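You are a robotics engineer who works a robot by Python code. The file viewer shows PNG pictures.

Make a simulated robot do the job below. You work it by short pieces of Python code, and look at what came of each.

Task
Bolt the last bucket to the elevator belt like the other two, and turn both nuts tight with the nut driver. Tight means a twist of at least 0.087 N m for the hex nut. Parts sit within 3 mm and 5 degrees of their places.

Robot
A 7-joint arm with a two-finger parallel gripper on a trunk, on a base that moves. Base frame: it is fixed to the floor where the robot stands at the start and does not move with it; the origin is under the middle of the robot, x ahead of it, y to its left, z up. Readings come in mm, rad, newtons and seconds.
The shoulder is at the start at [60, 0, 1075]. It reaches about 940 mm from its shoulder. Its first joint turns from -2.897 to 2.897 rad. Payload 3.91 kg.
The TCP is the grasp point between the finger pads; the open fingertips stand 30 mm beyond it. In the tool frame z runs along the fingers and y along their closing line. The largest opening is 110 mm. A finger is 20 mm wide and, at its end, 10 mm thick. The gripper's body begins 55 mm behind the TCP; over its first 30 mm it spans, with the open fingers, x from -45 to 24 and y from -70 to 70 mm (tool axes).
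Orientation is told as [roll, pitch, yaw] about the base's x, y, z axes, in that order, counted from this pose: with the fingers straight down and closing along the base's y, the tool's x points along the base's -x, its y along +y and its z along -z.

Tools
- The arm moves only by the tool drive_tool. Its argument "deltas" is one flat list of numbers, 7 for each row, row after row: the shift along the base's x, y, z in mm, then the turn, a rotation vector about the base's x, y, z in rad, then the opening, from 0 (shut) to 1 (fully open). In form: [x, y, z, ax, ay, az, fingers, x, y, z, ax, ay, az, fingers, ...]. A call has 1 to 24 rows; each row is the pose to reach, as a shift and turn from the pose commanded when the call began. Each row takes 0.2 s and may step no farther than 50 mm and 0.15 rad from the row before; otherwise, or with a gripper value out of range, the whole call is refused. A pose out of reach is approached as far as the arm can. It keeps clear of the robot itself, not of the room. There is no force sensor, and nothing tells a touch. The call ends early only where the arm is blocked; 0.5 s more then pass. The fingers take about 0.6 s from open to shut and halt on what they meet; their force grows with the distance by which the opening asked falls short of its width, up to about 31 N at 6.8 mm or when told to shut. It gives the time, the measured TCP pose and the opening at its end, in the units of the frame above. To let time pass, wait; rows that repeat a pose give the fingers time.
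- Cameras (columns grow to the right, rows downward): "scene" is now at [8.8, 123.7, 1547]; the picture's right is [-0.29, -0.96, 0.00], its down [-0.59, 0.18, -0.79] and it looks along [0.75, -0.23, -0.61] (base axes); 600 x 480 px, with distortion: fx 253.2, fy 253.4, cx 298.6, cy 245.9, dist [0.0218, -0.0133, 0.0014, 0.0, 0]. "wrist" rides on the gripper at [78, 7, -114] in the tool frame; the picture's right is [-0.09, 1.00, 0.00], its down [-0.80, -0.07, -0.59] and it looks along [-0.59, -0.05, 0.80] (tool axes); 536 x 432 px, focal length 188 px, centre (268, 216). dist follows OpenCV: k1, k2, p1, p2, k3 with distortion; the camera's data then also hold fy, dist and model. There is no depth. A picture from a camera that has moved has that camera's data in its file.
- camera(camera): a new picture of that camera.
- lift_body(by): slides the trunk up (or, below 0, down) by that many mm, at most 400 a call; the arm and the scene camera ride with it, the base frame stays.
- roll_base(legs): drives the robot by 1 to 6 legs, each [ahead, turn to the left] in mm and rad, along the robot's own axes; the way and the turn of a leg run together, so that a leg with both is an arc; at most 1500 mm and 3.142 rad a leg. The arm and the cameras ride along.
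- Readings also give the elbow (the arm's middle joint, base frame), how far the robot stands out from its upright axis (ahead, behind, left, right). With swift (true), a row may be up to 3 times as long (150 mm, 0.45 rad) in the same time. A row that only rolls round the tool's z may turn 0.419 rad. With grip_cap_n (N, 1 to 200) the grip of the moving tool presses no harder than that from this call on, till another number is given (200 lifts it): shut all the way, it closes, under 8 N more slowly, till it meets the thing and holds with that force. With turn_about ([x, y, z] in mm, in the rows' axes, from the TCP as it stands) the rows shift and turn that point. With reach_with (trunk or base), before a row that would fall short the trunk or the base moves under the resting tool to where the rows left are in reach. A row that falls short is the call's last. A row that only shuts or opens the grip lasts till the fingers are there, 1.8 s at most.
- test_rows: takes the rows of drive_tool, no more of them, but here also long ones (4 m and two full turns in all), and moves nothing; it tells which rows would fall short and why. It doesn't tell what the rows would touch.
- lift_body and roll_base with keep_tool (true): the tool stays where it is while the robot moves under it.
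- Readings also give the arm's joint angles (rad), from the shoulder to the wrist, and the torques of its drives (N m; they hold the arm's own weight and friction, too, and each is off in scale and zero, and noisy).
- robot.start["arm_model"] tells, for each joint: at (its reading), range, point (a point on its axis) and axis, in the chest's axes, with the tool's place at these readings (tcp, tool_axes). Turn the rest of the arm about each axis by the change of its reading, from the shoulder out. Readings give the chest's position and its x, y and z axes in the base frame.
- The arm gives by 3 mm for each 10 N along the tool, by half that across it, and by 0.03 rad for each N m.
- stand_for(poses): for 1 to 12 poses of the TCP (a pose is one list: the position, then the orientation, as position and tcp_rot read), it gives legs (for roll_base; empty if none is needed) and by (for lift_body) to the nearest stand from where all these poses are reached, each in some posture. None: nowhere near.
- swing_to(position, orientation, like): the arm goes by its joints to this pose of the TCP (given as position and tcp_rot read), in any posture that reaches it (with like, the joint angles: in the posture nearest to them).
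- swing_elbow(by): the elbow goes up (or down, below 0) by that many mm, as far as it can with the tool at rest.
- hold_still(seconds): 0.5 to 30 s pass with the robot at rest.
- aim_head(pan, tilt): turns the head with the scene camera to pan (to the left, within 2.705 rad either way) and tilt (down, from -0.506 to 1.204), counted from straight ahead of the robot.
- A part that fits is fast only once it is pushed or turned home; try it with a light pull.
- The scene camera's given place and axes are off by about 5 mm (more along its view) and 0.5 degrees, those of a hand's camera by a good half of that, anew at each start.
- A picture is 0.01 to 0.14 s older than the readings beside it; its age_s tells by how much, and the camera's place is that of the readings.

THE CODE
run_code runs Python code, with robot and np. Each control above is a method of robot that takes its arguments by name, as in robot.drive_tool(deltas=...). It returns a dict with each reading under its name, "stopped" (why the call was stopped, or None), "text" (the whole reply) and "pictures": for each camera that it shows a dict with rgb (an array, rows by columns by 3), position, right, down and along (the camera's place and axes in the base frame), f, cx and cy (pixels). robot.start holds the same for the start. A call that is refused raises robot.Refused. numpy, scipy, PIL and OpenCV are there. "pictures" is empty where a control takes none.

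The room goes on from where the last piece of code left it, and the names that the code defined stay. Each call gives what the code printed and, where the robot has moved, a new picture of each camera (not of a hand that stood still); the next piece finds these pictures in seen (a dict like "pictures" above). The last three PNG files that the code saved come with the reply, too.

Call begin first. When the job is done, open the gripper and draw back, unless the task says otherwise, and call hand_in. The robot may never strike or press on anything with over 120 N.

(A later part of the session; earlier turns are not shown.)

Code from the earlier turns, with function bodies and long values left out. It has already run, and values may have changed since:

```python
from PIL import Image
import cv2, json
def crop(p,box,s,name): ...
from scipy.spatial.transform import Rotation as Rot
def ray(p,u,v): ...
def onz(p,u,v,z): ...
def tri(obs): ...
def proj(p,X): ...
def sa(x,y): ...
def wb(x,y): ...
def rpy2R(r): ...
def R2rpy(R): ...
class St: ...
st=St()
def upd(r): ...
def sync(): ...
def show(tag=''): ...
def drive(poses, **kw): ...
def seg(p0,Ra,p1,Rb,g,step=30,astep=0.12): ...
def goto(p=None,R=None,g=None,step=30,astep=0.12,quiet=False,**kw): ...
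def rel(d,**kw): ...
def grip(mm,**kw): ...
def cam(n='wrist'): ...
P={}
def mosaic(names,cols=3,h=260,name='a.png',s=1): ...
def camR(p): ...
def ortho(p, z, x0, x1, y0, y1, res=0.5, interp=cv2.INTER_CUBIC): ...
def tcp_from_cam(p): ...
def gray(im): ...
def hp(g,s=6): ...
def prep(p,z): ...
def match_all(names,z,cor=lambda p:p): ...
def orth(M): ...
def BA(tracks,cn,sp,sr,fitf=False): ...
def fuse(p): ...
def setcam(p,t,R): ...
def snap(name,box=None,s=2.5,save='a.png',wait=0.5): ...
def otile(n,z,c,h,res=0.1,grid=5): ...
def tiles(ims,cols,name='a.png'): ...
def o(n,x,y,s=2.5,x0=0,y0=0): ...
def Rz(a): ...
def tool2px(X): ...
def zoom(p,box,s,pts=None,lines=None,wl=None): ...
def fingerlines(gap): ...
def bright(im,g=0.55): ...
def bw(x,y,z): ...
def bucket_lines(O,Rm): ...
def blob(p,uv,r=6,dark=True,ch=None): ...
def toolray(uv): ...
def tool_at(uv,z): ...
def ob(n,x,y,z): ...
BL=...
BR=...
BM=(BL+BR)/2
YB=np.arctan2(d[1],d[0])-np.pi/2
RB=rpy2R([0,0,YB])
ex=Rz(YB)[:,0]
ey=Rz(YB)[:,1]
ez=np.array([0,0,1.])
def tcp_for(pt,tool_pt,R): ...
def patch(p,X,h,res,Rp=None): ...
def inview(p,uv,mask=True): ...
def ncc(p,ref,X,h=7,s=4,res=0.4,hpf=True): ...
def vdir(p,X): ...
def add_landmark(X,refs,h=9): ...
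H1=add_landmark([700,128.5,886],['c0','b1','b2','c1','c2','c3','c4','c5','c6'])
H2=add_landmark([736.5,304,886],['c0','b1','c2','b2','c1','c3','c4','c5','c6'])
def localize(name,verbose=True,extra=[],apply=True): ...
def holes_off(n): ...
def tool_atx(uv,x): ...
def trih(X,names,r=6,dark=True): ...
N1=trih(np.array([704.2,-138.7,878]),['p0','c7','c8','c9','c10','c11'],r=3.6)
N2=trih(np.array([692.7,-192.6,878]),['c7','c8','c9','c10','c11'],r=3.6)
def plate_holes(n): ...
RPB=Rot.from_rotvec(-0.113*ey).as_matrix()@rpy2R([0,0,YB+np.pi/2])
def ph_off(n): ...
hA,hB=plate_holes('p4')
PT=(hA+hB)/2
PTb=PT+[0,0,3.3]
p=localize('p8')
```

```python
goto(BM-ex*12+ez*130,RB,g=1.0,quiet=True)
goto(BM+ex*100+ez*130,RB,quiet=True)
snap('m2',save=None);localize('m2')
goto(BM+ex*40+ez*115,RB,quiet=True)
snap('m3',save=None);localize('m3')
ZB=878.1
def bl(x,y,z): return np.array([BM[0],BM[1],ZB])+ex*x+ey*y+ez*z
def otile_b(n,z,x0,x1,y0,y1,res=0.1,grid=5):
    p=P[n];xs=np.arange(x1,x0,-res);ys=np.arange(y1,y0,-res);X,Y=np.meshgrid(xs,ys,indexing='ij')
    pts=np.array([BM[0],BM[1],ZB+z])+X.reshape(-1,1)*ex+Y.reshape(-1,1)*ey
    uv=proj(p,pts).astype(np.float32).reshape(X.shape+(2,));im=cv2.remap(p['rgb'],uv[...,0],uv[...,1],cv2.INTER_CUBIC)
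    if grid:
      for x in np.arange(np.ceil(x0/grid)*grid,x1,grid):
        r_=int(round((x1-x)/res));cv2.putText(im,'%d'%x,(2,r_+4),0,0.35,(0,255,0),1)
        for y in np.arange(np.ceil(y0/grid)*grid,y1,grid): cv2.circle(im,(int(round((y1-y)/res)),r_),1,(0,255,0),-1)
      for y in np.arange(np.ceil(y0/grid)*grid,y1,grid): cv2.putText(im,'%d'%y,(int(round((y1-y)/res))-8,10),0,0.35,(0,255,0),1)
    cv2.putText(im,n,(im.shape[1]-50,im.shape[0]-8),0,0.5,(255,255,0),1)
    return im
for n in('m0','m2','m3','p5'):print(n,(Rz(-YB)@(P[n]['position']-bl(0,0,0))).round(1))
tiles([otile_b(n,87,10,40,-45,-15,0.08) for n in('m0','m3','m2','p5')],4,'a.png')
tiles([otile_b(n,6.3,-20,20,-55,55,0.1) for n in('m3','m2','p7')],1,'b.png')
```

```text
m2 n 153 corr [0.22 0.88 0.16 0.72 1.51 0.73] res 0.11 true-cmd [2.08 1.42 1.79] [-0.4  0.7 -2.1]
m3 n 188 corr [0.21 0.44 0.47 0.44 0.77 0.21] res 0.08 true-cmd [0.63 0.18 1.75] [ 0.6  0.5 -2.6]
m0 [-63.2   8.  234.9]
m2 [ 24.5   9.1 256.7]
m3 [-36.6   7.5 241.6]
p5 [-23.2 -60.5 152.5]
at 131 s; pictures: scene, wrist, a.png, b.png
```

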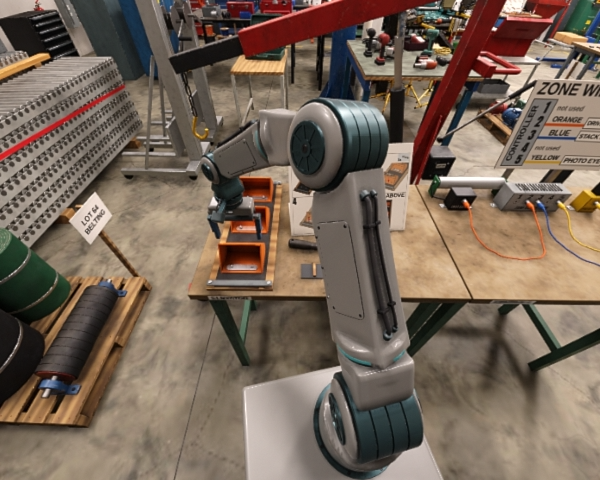

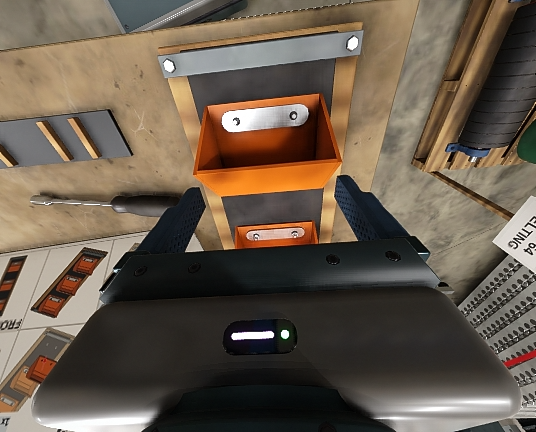

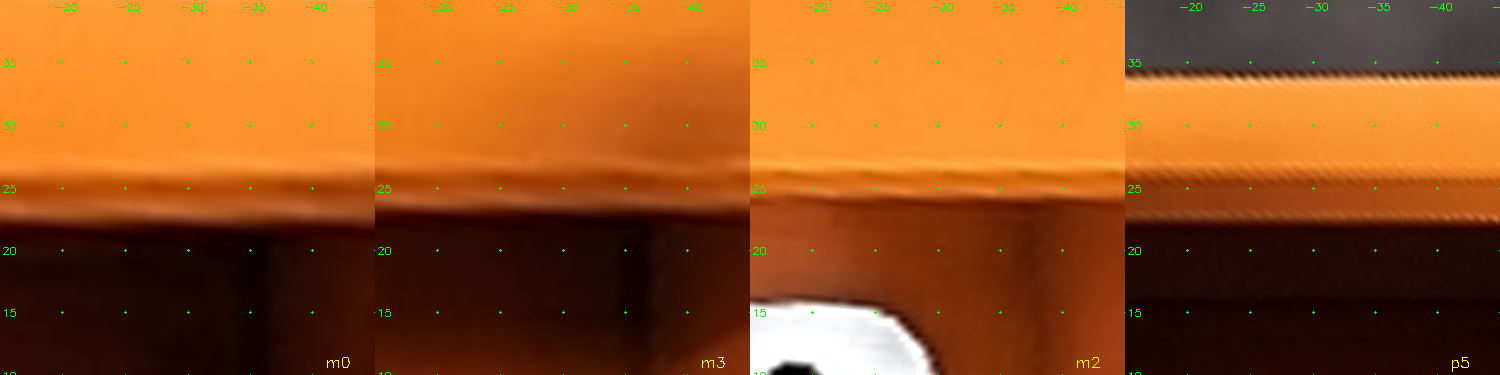

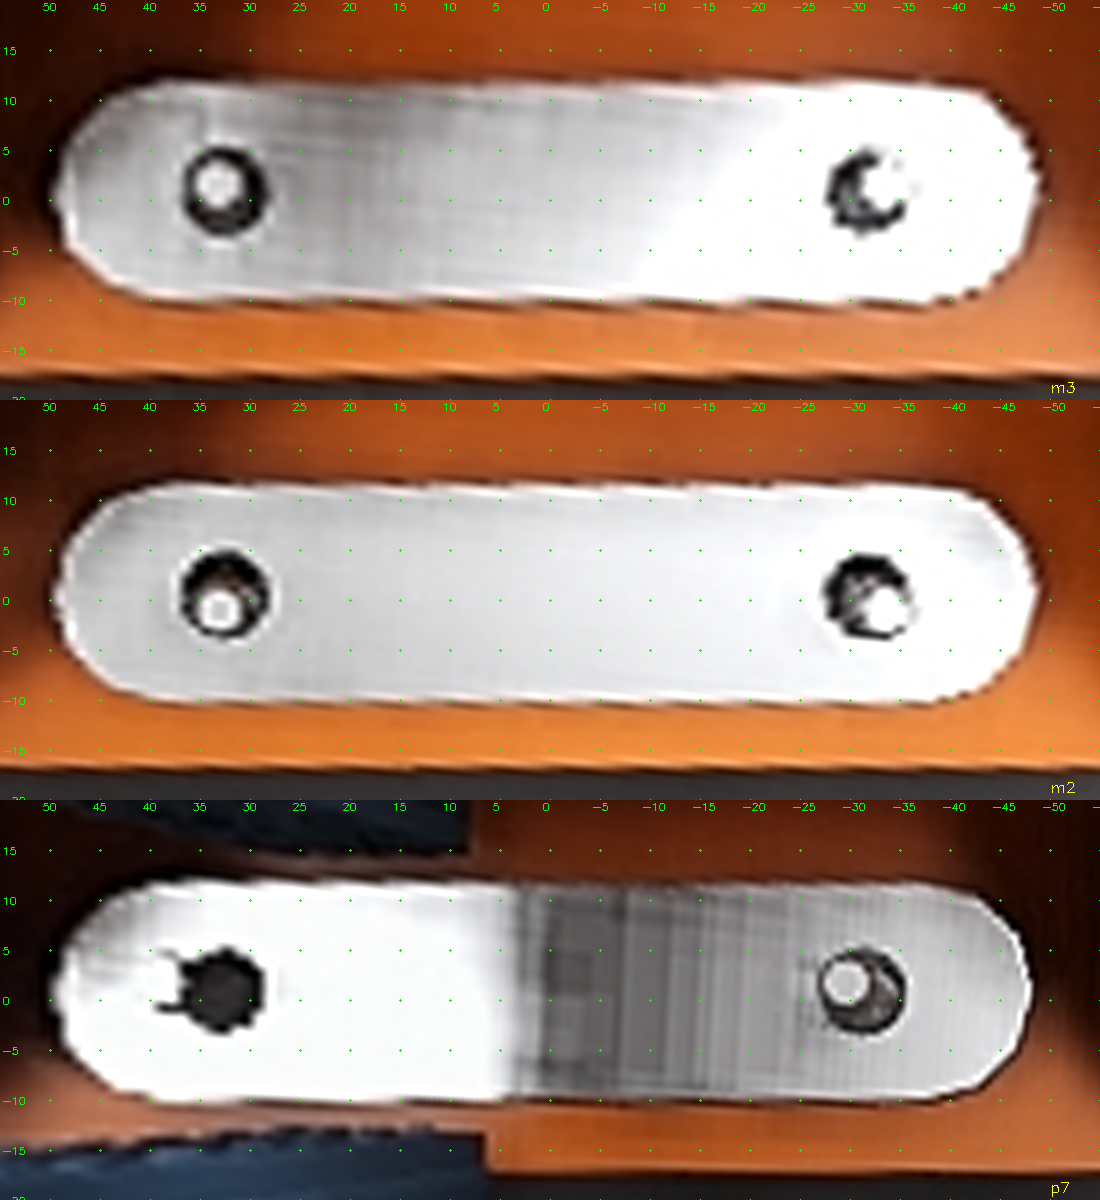

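```python
def hexang(n,X,r0=4.6,r1=6.0):
    g,_=patch(P[n],X,8,0.1);m=g.shape[0]//2;a=np.arange(-m,m+1)*0.1
    A,B=np.meshgrid(-a,-a,indexing='ij');r=np.hypot(A,B);th=np.arctan2(B,A);k=(r>r0)&(r<r1)
    c=np.sum((g[k]-g[k].mean())*np.exp(6j*th[k]));return (np.angle(c)/6+np.pi/6+np.pi/6)%(np.pi/3)-np.pi/6,abs(c)/k.sum()  # flat normal, mod 60 deg
for N in(N1,N2): print([(n,np.round(hexang(n,N),3)) for n in('c7','c8','c9','c10','c11')])
goto([740,60,1020],RB,g=24/110,quiet=True)
goto(N1+ez*100,rpy2R([0,0,-0.68]),quiet=True)
goto(N1+ez*42,step=15)
snap('n0',save=None);localize('n0');print(hexang('n0',N1),hexang('n0',N2))
tiles([otile('n0',878,N,14,0.05) for N in(N1,N2)],2)
```

```text
[('c7', array([-0.251, 19.269])), ('c8', array([-0.204, 21.684])), ('c9', array([-0.226, 21.455])), ('c10', array([-0.223, 21.643])), ('c11', array([-0.227, 12.704]))]
[('c7', array([-0.22 , 21.877])), ('c8', array([-0.226, 20.631])), ('c9', array([-0.211, 22.598])), ('c10', array([-0.202, 12.425])), ('c11', array([-0.231, 20.019]))]
 t 136.2 p [ 704.5 -139.8  919.1] rot [-0.001, 0.0, -0.68] gap 24.2 err [ 0.3 -0.7 -0.8] q [ 0.56  0.45  0.24  2.16 -0.2   0.56  0.51] stop None
n0 n 68 corr [-0.21  0.01  0.44  1.38 -0.05  0.06] res 0.07 true-cmd [-0.72 -0.71 -0.25] [ 1.7 -0.2 -0.8]
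(np.float64(-0.22046923204922997), np.float64(15.77468151708641)) (np.float64(-0.16704185964583573), np.float64(18.83936434219403))
at 137 s; pictures: scene, wrist, a.png
```

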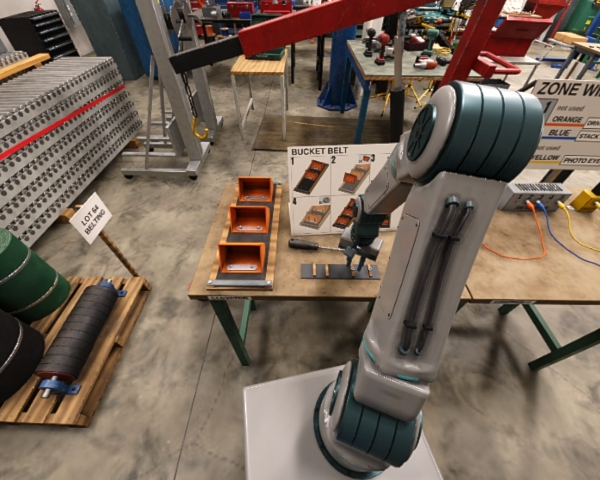

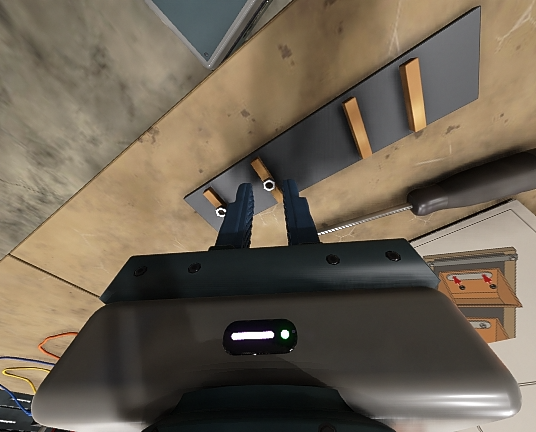

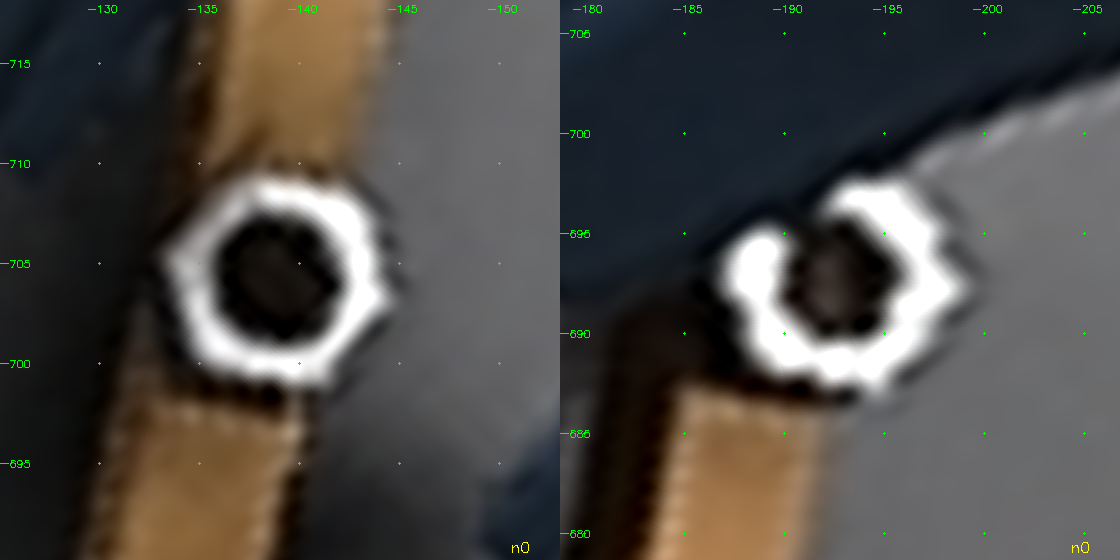

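```python
def servo(tg,R,tp=(0,0,0),tol=0.18,n=5,name='s',verbose=True,mask=(1,1,1)):
    tp=np.array(tp,float)
    for k in range(n):
        snap(name,save=None,wait=0.5);p=localize(name,verbose=False)
        e=(np.array(tg)-(p['lt']+p['lR']@tp))*mask;er=Rot.from_matrix(R@p['lR'].T).as_rotvec()
        if verbose:print('servo',k,e.round(2),(er*1e3).round(1))
        if np.abs(e).max()<tol or k==n-1: break
        goto(st.cp+e*0.8,quiet=True)
    return p
N1=np.array([704.2,-138.9,878]);RN=rpy2R([0,0,-0.744])
goto(N1+ez*34,RN,g=17/110,quiet=True)
goto(N1+ez*28,step=3,quiet=True)
p=servo(N1+ez*26,RN,name='n1')
Image.fromarray(zoom('n1',(235,165,300,220),14,pts=proj(p,[N1]))).save('a.png')
```

```text
servo 0 [ 0.41  0.63 -1.91] [-1.8  0.  -2. ]
servo 1 [ 0.2  -0.37 -0.82] [-1.8  0.6 -2.1]
servo 2 [ 0.37  0.47 -0.2 ] [-1.1  0.5 -1.9]
servo 3 [-0.83 -0.32 -0.13] [-1.9  0.  -2. ]
servo 4 [ 0.16 -0.54 -0.14] [-1.5  0.4 -2. ]
at 142 s; pictures: scene, wrist, a.png
```

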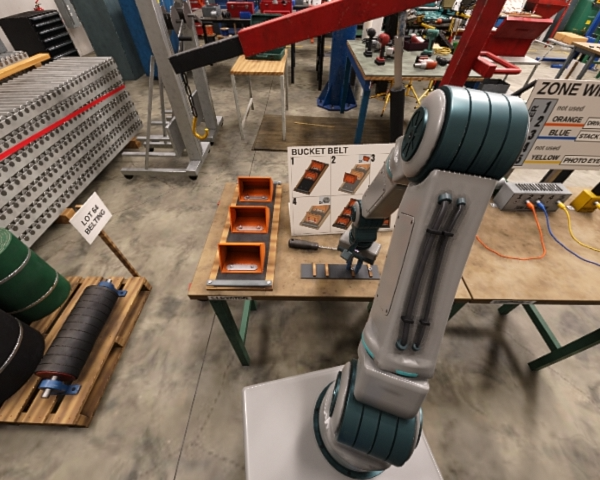

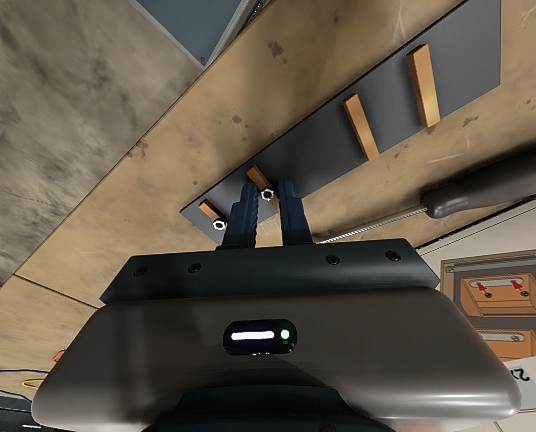

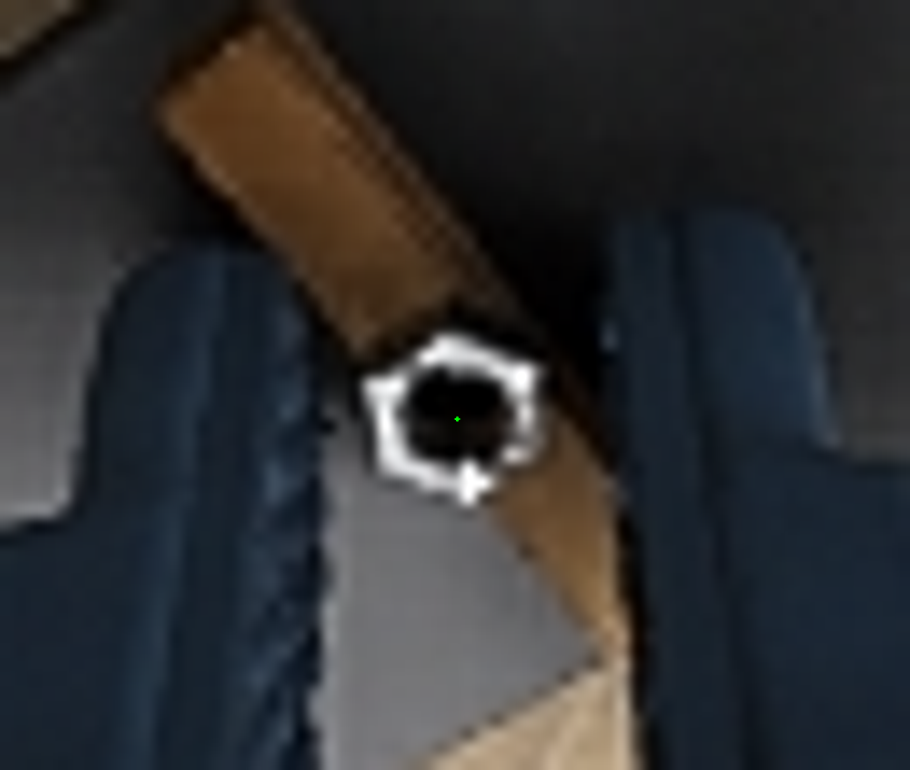

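```python
p=servo(N1+ez*26,RN,name='n1',tol=0.25,n=6)
print((p['lR'].T@(N1-p['lt'])).round(2))
grip(12.5);grip(0)
snap('n2',save=None);localize('n2')
rel(ez*15,step=5);snap('n3',save=None)
for n in('n1','n2','n3'):print(tool_at(blob(n,(267.2,194.4),5)[0],26).round(2))
tiles([zoom(n,(247,175,287,215),12,pts=tool2px([0,0,26])) for n in('n1','n2','n3')],3)
```

```text
servo 0 [ 0.15 -0.55 -0.16] [-1.4  0.2 -2. ]
servo 1 [ 0.38  0.41 -0.19] [-1.2  0.7 -1.9]
servo 2 [-0.88 -0.42 -0.15] [-1.4  0.5 -2.1]
servo 3 [ 0.09 -0.6  -0.16] [-1.9 -0.2 -1.9]
servo 4 [ 0.32  0.36 -0.15] [-1.6  0.4 -1.9]
servo 5 [ 0.31  0.33 -0.13] [-1.2  0.8 -2. ]
[-1.000e-02  4.200e-01  2.613e+01]
grip t 148.1 p [ 704.3 -139.3  903.8] rot [-0.001, -0.001, -0.741] gap 13.1 err [-0.1 -0.1  0.9] q [ 0.53  0.48  0.21  2.16 -0.2   0.52  0.57] stop None
grip t 148.7 p [ 704.4 -139.2  903.8] rot [-0.001, -0.001, -0.741] gap 8.9 err [0.  0.  0.9] q [ 0.53  0.48  0.21  2.16 -0.2   0.52  0.57] stop None
n2 n 48 corr [-0.29 -0.01  0.86  1.17  0.38  0.54] res 0.07 true-cmd [-0.32  0.01  1.22] [ 1.3 -0.5  2.1]
 t 150.1 p [ 704.  -140.4  918. ] rot [-0.001, -0.001, -0.741] gap 9.0 err [-0.4 -1.2  0.1] q [ 0.54  0.45  0.22  2.16 -0.18  0.55  0.56] stop None
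[ 1.42  0.97 26.  ]
[ 0.39 -0.11 26.  ]
[-0.85 -0.19 26.  ]
at 151 s; pictures: scene, wrist, a.png
```

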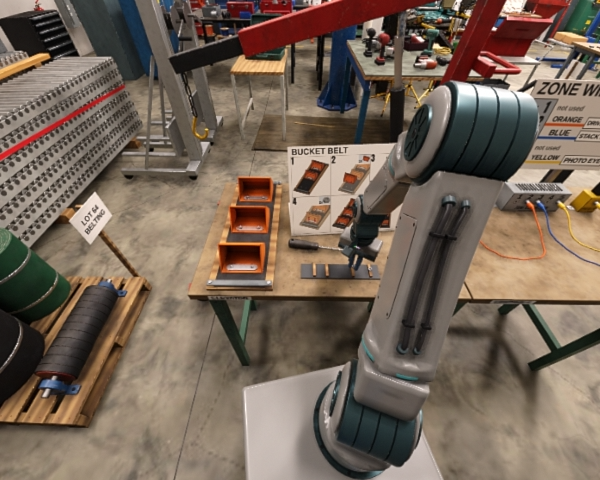

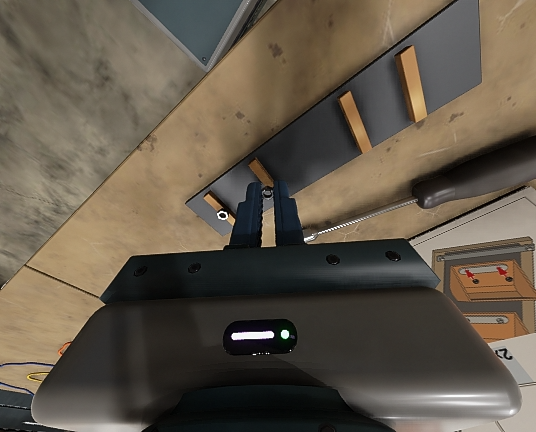

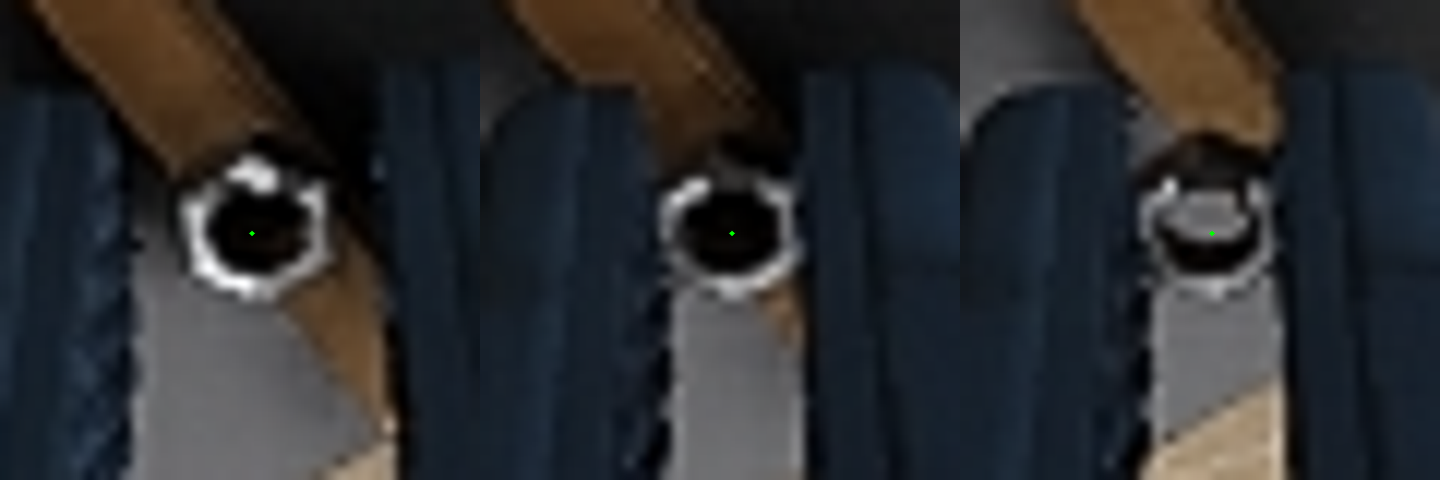

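```python
NT=np.array([0.2,-0.1,31.0])
goto([704,-130,1030],step=25,quiet=True)
goto(BR-ex*20+ez*135,RB,step=30,quiet=True)
goto(BR-ex*8+ez*55,RB,step=20,quiet=True)
goto(tcp_for(BR+ez*6,NT,RB),step=8,quiet=True)
p=servo(BR+ez*4,RB,tp=NT,name='n4',tol=0.3,n=4)
Image.fromarray(zoom('n4',(235,160,300,215),14,pts=np.r_[proj(p,[BR]),tool2px([0.2,-0.1,26])])).save('a.png');print(st.tau,st.q)
```

```text
servo 0 [-0.8   0.53 -3.06] [ 1.  -1.1 -0.5]
servo 1 [0.15 0.28 0.06] [ 0.9 -1.  -0.4]
[ -0.77 -20.23   1.77  -7.02   0.05  -0.24   0.04] [-0.014  0.583  0.45   1.913 -0.368  0.73   0.89 ]
at 159 s; pictures: scene, wrist, a.png
```

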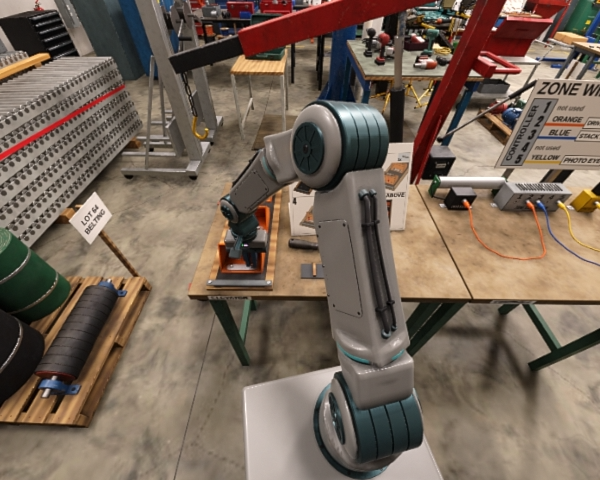

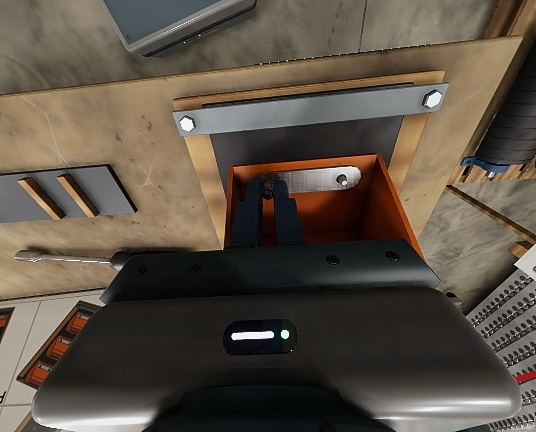

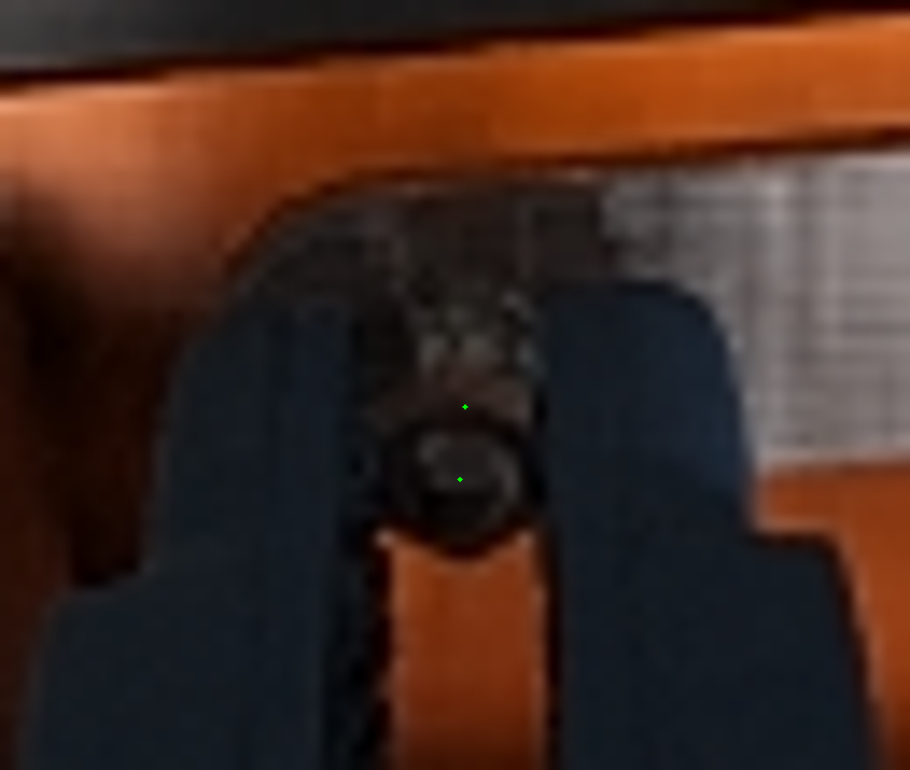

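```python
def taus(n=4):
    T=[]
    for k in range(n): upd(robot.hold_still(seconds=0.5));T.append(st.tau)
    return np.mean(T,0)
def nutstate(B,name='s',tp=None):
    snap(name,save=None,wait=0.5);p=localize(name,verbose=False);tp=NT if tp is None else tp
    t,R=(p['lt'],p['lR']) if 'lt' in p else (p['ft'],p['fR'])
    o_=t+R@tp-B
    print('loc' if 'lt' in p else 'RAW','off',o_.round(2),'cmdz',round(float((st.cp+st.cR@tp-B)[2]),2),'yaw',round(R2rpy(R)[2],3),'tau',st.tau.round(2),'gap',st.gap)
    return o_
for k in range(8):
    rel(-ez*(2 if k==0 else 1),quiet=True);o_=nutstate(BR)
    if o_[2]-(st.cp+st.cR@NT-BR)[2]>2.0: break
Image.fromarray(bright(zoom('s',(235,160,300,215),14,pts=np.r_[proj(P['s'],[BR]),tool2px([0.2,-0.1,26])]))).save('a.png')
```

```text
loc off [-0.12 -0.12  1.77] cmdz 1.55 yaw -0.208 tau [-8.800e-01 -2.032e+01  1.580e+00 -7.180e+00  4.000e-02 -1.900e-01
  2.000e-02] gap 9.0
loc off [-1.01  0.18  0.67] cmdz 0.55 yaw -0.208 tau [ -0.74 -19.9    1.55  -7.05   0.02  -0.24   0.02] gap 9.0
loc off [-0.99  0.28 -0.5 ] cmdz -0.45 yaw -0.208 tau [ -1.08 -20.05   1.37  -6.95   0.03  -0.24   0.05] gap 9.0
loc off [-0.79  0.4  -1.39] cmdz -1.45 yaw -0.209 tau [ -1.01 -19.49   1.65  -6.49   0.04  -0.24   0.04] gap 9.0
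loc off [-0.66  0.35 -2.69] cmdz -2.45 yaw -0.208 tau [ -1.4  -20.34   1.42  -6.71   0.08  -0.19   0.04] gap 9.0
loc off [-0.61  0.32 -2.67] cmdz -3.45 yaw -0.208 tau [ -1.07 -20.31   1.79  -6.95   0.07  -0.19   0.04] gap 9.0
loc off [-0.42  0.47 -3.75] cmdz -4.45 yaw -0.209 tau [-1.140e+00 -2.016e+01  1.630e+00 -6.520e+00  1.400e-01 -2.400e-01
  1.000e-02] gap 9.0
loc off [-0.21  0.28 -4.56] cmdz -5.45 yaw -0.209 tau [ -1.62 -19.35   1.94  -6.59   0.18  -0.26   0.  ] gap 9.0
at 166 s; pictures: scene, wrist, a.png
```

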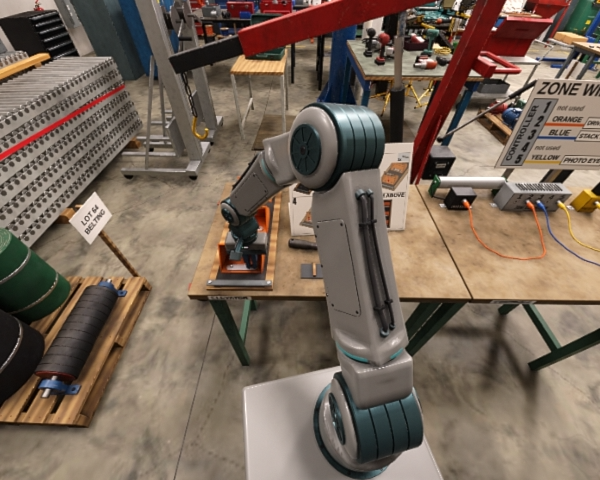

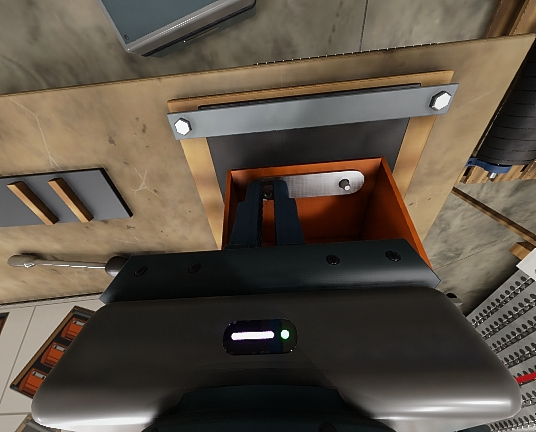

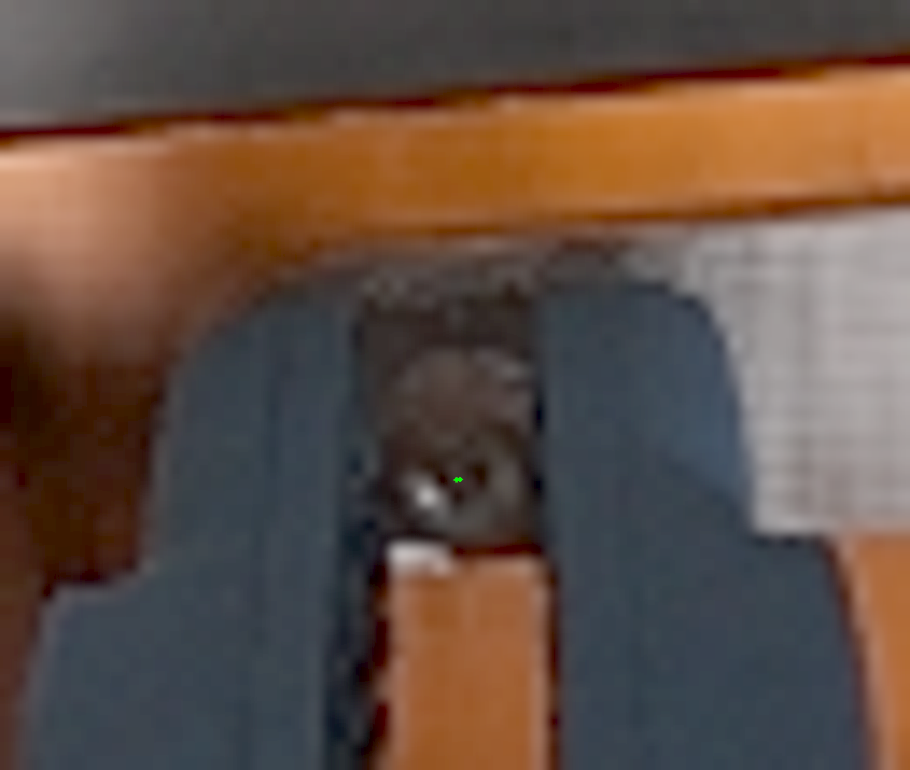

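```python
for k in range(4):
    rel(-ez*0.8,quiet=True);o_=nutstate(BR)
    if o_[2]-(st.cp+st.cR@NT-BR)[2]>1.8: break
print(taus())
Image.fromarray(bright(zoom('s',(235,160,300,215),14,pts=np.r_[proj(P['s'],[BR]),tool2px([0.2,-0.1,26])]))).save('a.png')
```

```text
loc off [-0.23  0.26 -4.56] cmdz -6.25 yaw -0.209 tau [ -2.03 -18.49   2.04  -4.73   0.35  -0.09   0.  ] gap 8.9
loc off [-0.22  0.25 -4.57] cmdz -7.05 yaw -0.209 tau [ -1.54 -17.64   1.66  -5.17   0.21  -0.35  -0.02] gap 8.9
[ -1.6075 -17.525    1.5475  -5.52     0.1275  -0.345    0.0325]
at 170 s; pictures: scene, wrist, a.png
```

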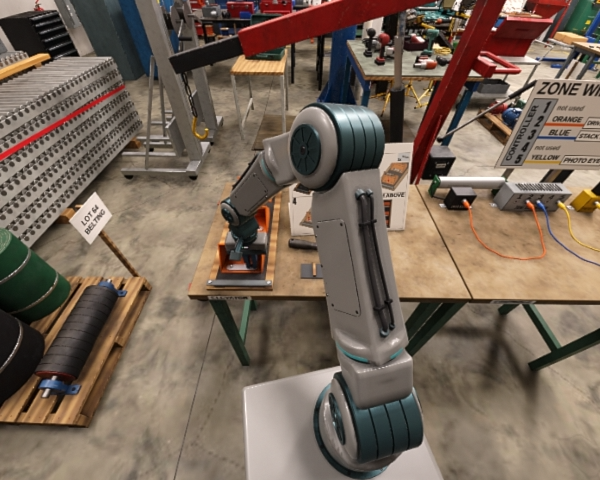

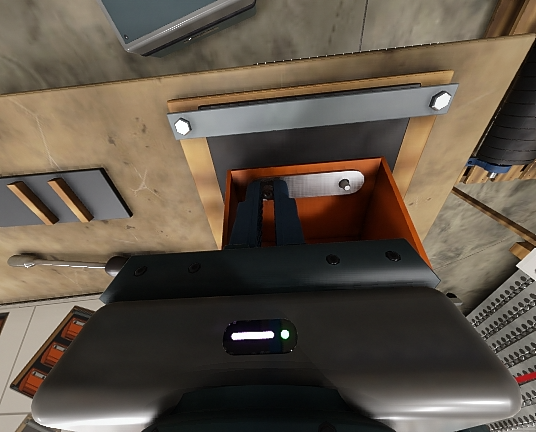

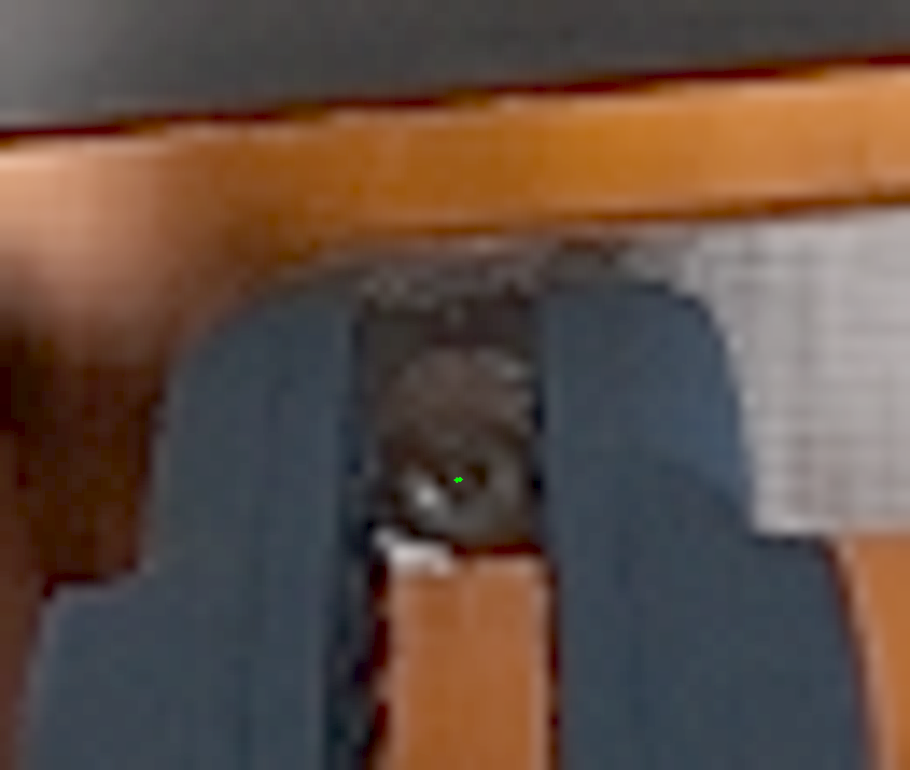

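```python
def twist(dyaw,tp,dz=0,astep=0.14,g=None):
    c=st.cp+st.cR@tp;n=max(1,int(np.ceil(abs(dyaw)/astep)));Ra=st.cR.copy();rows=[]
    for k in range(1,n+1):
        R=Rz(dyaw*k/n)@Ra;rows.append((c+ez*dz*k/n-R@tp,R,st.g if g is None else g))
    return drive(rows)
rel(ez*0.7,quiet=True)
for k in range(3):
    twist(-0.65,NT,dz=-0.1);nutstate(BR);print(st.q)
Image.fromarray(bright(zoom('s',(235,160,300,215),14,pts=np.r_[proj(P['s'],[BR]),tool2px([0.2,-0.1,26])]))).save('a.png')
```

```text
loc off [-0.15  0.43 -4.79] cmdz -6.45 yaw -0.862 tau [-1.690e+00 -1.777e+01  1.080e+00 -5.860e+00  2.400e-01 -3.700e-01
 -1.000e-02] gap 9.0
[-0.14   0.574  0.291  1.92  -0.257  0.682  1.452]
few 0
RAW off [-0.03  0.82 -4.99] cmdz -6.55 yaw -1.508 tau [ -1.95 -18.6    0.58  -5.16   0.33  -0.02   0.  ] gap 9.0
[-0.283  0.557  0.113  1.922 -0.108  0.665  1.972]
few 0
RAW off [-0.36  0.62 -5.11] cmdz -6.65 yaw -2.163 tau [ -1.53 -18.97  -0.43  -5.87   0.2   -0.23   0.  ] gap 9.0
[-0.393  0.559 -0.03   1.918  0.019  0.668  2.517]
at 176 s; pictures: scene, wrist, a.png
```

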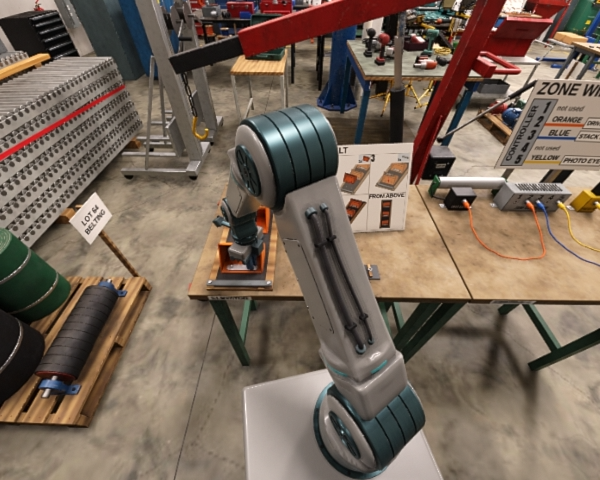

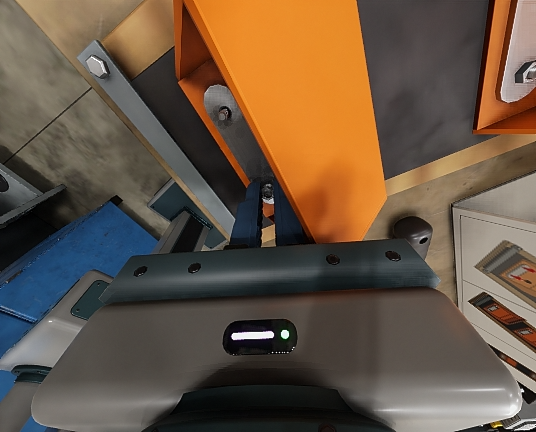

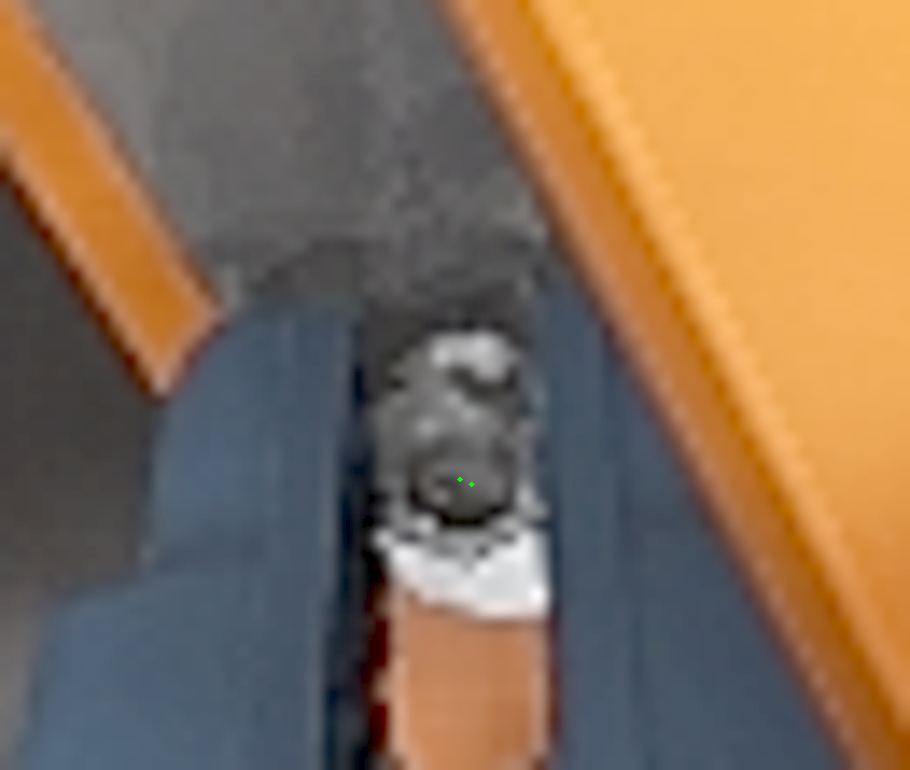

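```python
twist(-2*np.pi/3+1.95,NT);nutstate(BR)
rel(ez*1.5,quiet=True);nutstate(BR)
rel(ez*1.5,quiet=True);nutstate(BR)
rel(ez*0.7,quiet=True);nutstate(BR)
rel(-ez*2.2,quiet=True);nutstate(BR)
```

```text
few 0
RAW off [ 0.06  0.59 -5.13] cmdz -6.65 yaw -2.308 tau [ -1.73 -18.85  -0.85  -5.92   0.19  -0.21   0.07] gap 9.0
few 0
RAW off [ 0.1   0.64 -5.12] cmdz -5.15 yaw -2.306 tau [ -1.38 -20.14  -0.85  -6.92   0.11  -0.2   -0.03] gap 9.0
few 2
RAW off [ 0.76  0.94 -4.95] cmdz -3.65 yaw -2.306 tau [-2.290e+00 -2.286e+01 -5.100e-01 -7.450e+00  2.800e-01  5.000e-02
  2.000e-02] gap 9.0
few 2
RAW off [ 0.76  0.93 -4.95] cmdz -2.95 yaw -2.306 tau [-1.970e+00 -2.286e+01 -2.900e-01 -7.390e+00  3.100e-01  6.000e-02
  2.000e-02] gap 9.0
few 1
RAW off [ 0.79  0.93 -4.96] cmdz -5.15 yaw -2.307 tau [ -3.12 -21.54   0.24  -7.42   0.47  -0.09   0.05] gap 9.0
at 180 s; pictures: scene, wrist
```

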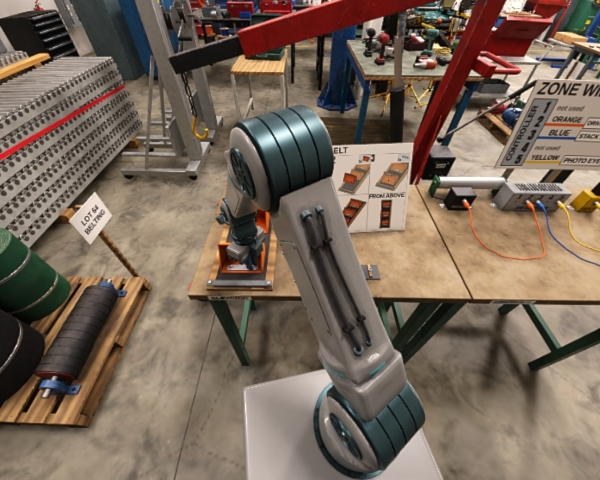

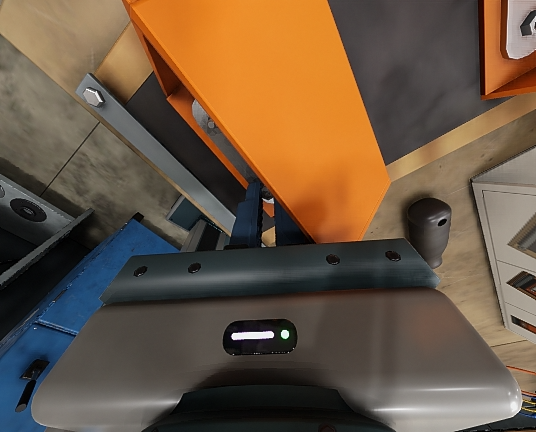

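```python
grip(13)
rel(ez*8,step=4,quiet=True);rel(ez*6-ex*5,step=5,quiet=True)
twist(2*np.pi/3,np.zeros(3))
goto(g=30/110,quiet=True)
snap('n5',save=None);localize('n5')
tiles([otile_b('n5',z,-12,12,-44,-20,0.05) for z in (16.3,)]+[cv2.resize(zoom('n5',(247,170,287,210),12,pts=proj(P['n5'],[BR])),(480,480))],2)
print(st.q)
```

```text
grip t 181.2 p [764.7 174.4 920.7] rot [0.002, 0.001, -2.304] gap 13.2 err [-0.   1.1  0.4] q [-0.43  0.56 -0.07  1.92  0.06  0.67  2.63] stop None
n5 n 132 corr [ 0.11  0.69 -0.45  0.51 -1.35 -1.16] res 0.07 true-cmd [ 0.01  0.16 -0.05] [-1.3 -0.3  1. ]
[-0.033  0.562  0.433  1.929 -0.346  0.724  0.88 ]
at 187 s; pictures: scene, wrist, a.png
```

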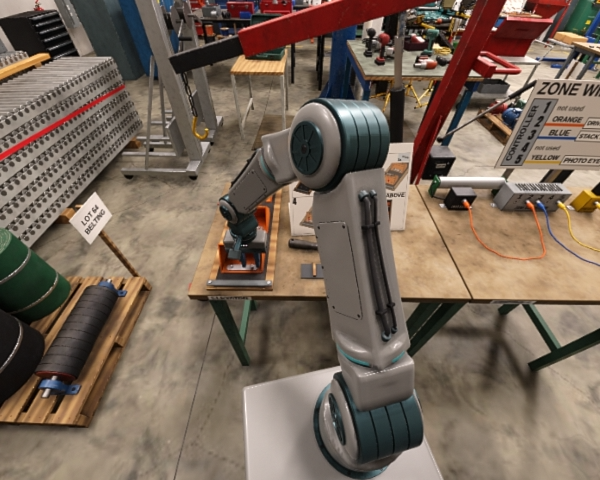

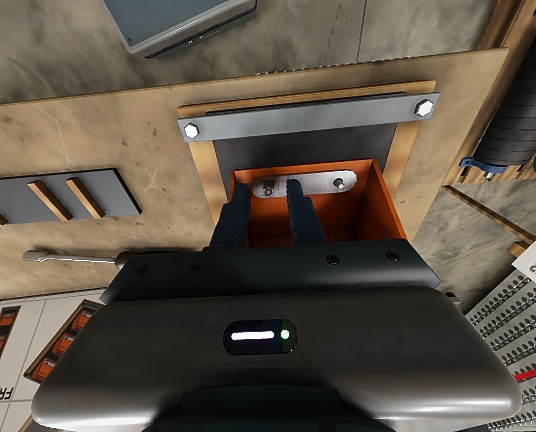

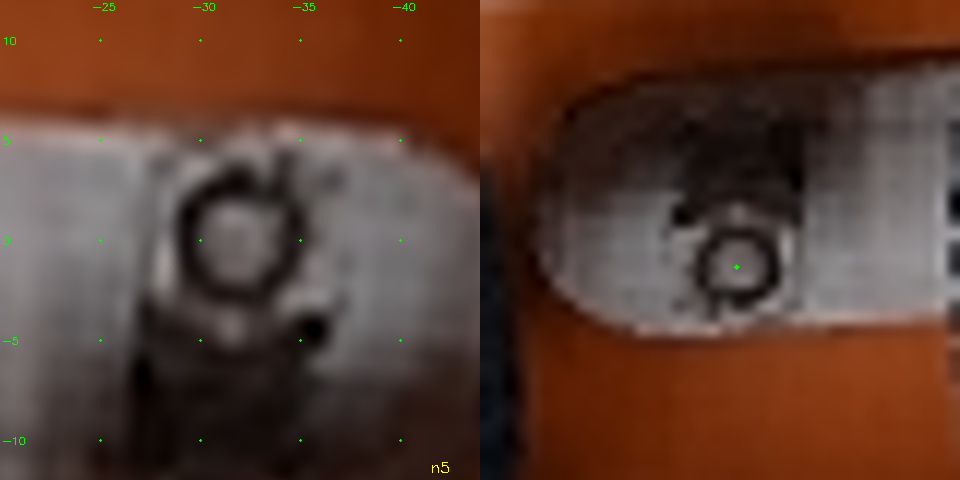

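```python
goto(g=14/110,quiet=True)
twist(np.pi,np.zeros(3));print(st.q)
NT2=np.array([0,0,31.0])
goto(tcp_for(BR+ez*5,NT2,st.cR),step=5,quiet=True)
goto(tcp_for(BR-ez*4.2,NT2,st.cR),step=3,quiet=True)
nutstate(BR,tp=NT2);grip(0);nutstate(BR,tp=NT2)
for k in range(5):
    twist(-np.pi/3,NT2,dz=-0.2);nutstate(BR,tp=NT2)
```

```text
[ 0.433  0.869  1.127  1.934 -0.958  1.005 -1.778]
loc off [ 0.62 -0.22 -4.16] cmdz -4.2 yaw 2.932 tau [-7.900e-01 -2.019e+01  6.570e+00 -5.190e+00 -2.000e-02 -2.500e-01
  4.000e-02] gap 14.5
grip t 195.9 p [765.8 174.  921. ] rot [0.001, 0.002, 2.934] gap 9.2 err [ 0.4  0.9 -0.3] q [ 0.42  0.9   1.11  1.92 -0.99  1.   -1.77] stop None
loc off [ 0.65 -0.09 -4.14] cmdz -4.2 yaw 2.932 tau [-9.600e-01 -1.919e+01  6.240e+00 -5.310e+00 -1.000e-02 -2.200e-01
  2.000e-02] gap 9.2
loc off [ 0.1  -0.6  -4.25] cmdz -4.4 yaw 1.882 tau [-1.200e+00 -2.071e+01  5.880e+00 -7.500e+00 -9.000e-02 -4.500e-01
  2.000e-02] gap 9.2
loc off [-0.49 -0.41 -4.64] cmdz -4.6 yaw 0.835 tau [-1.050e+00 -2.072e+01  3.480e+00 -8.130e+00 -5.000e-02 -2.900e-01
  1.000e-02] gap 9.2
loc off [-0.7   0.35 -4.49] cmdz -4.8 yaw -0.211 tau [ -0.25 -22.03   1.08  -9.4   -0.29  -0.66   0.04] gap 9.2
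loc off [-0.57  1.08 -6.03] cmdz -5.0 yaw -1.252 tau [  0.63 -22.09  -1.31  -7.59  -0.3   -0.12   0.  ] gap 9.2
few 0
RAW off [ 0.68  0.63 -4.65] cmdz -5.2 yaw -2.304 tau [ 3.600e-01 -2.171e+01 -2.710e+00 -7.310e+00 -3.800e-01 -1.200e-01
  2.000e-02] gap 9.2
at 209 s; pictures: scene, wrist
```

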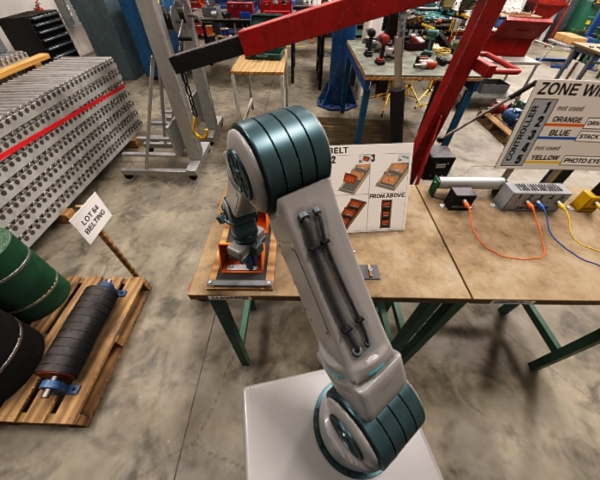

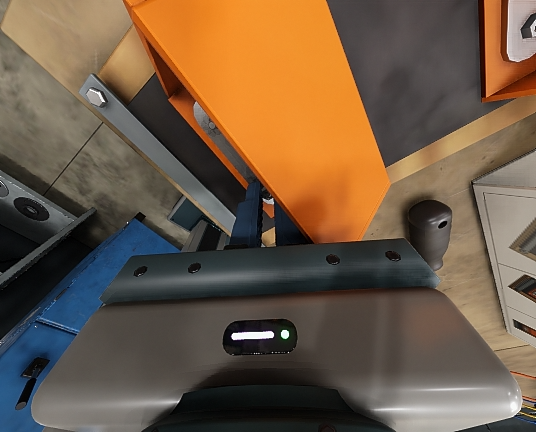

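```python
grip(13)
rel(ez*8,step=4,quiet=True);rel(ez*12-ex*6,step=6,quiet=True)
twist(2*np.pi/3,np.zeros(3),dz=10)
goto(g=30/110,quiet=True)
snap('n6',save=None);localize('n6')
rel(ez*80-ex*10,step=20,quiet=True)
goto(N2+ez*130,RN,g=17/110,quiet=True)
goto(N2+ez*36,step=20,quiet=True)
snap('n7',save=None);localize('n7');print(hexang('n7',N2))
tiles([otile_b('n6',16.3,-12,12,-44,-20,0.05),otile('n7',878,N2,12,0.05)[:480,:480]],2)
```

```text
grip t 210.3 p [764.7 174.3 922.2] rot [0.0, -0.005, -2.305] gap 12.7 err [-0.7  1.2  1.9] q [-0.46  0.56 -0.11  1.92  0.09  0.68  2.6 ] stop None
n6 n 162 corr [ 0.05  0.04 -0.26  0.87 -1.25  0.25] res 0.08 true-cmd [ 0.44 -0.09 -0.41] [ 3.  -1.1 -2.1]
n7 n 41 corr [ 0.56  0.46  0.53  0.53 -0.25  0.54] res 0.07 true-cmd [-0.72  0.99  1.35] [-0.2 -1.1 -3.9]
(np.float64(-0.20900556107500312), np.float64(14.138367687884697))
at 223 s; pictures: scene, wrist, a.png
```

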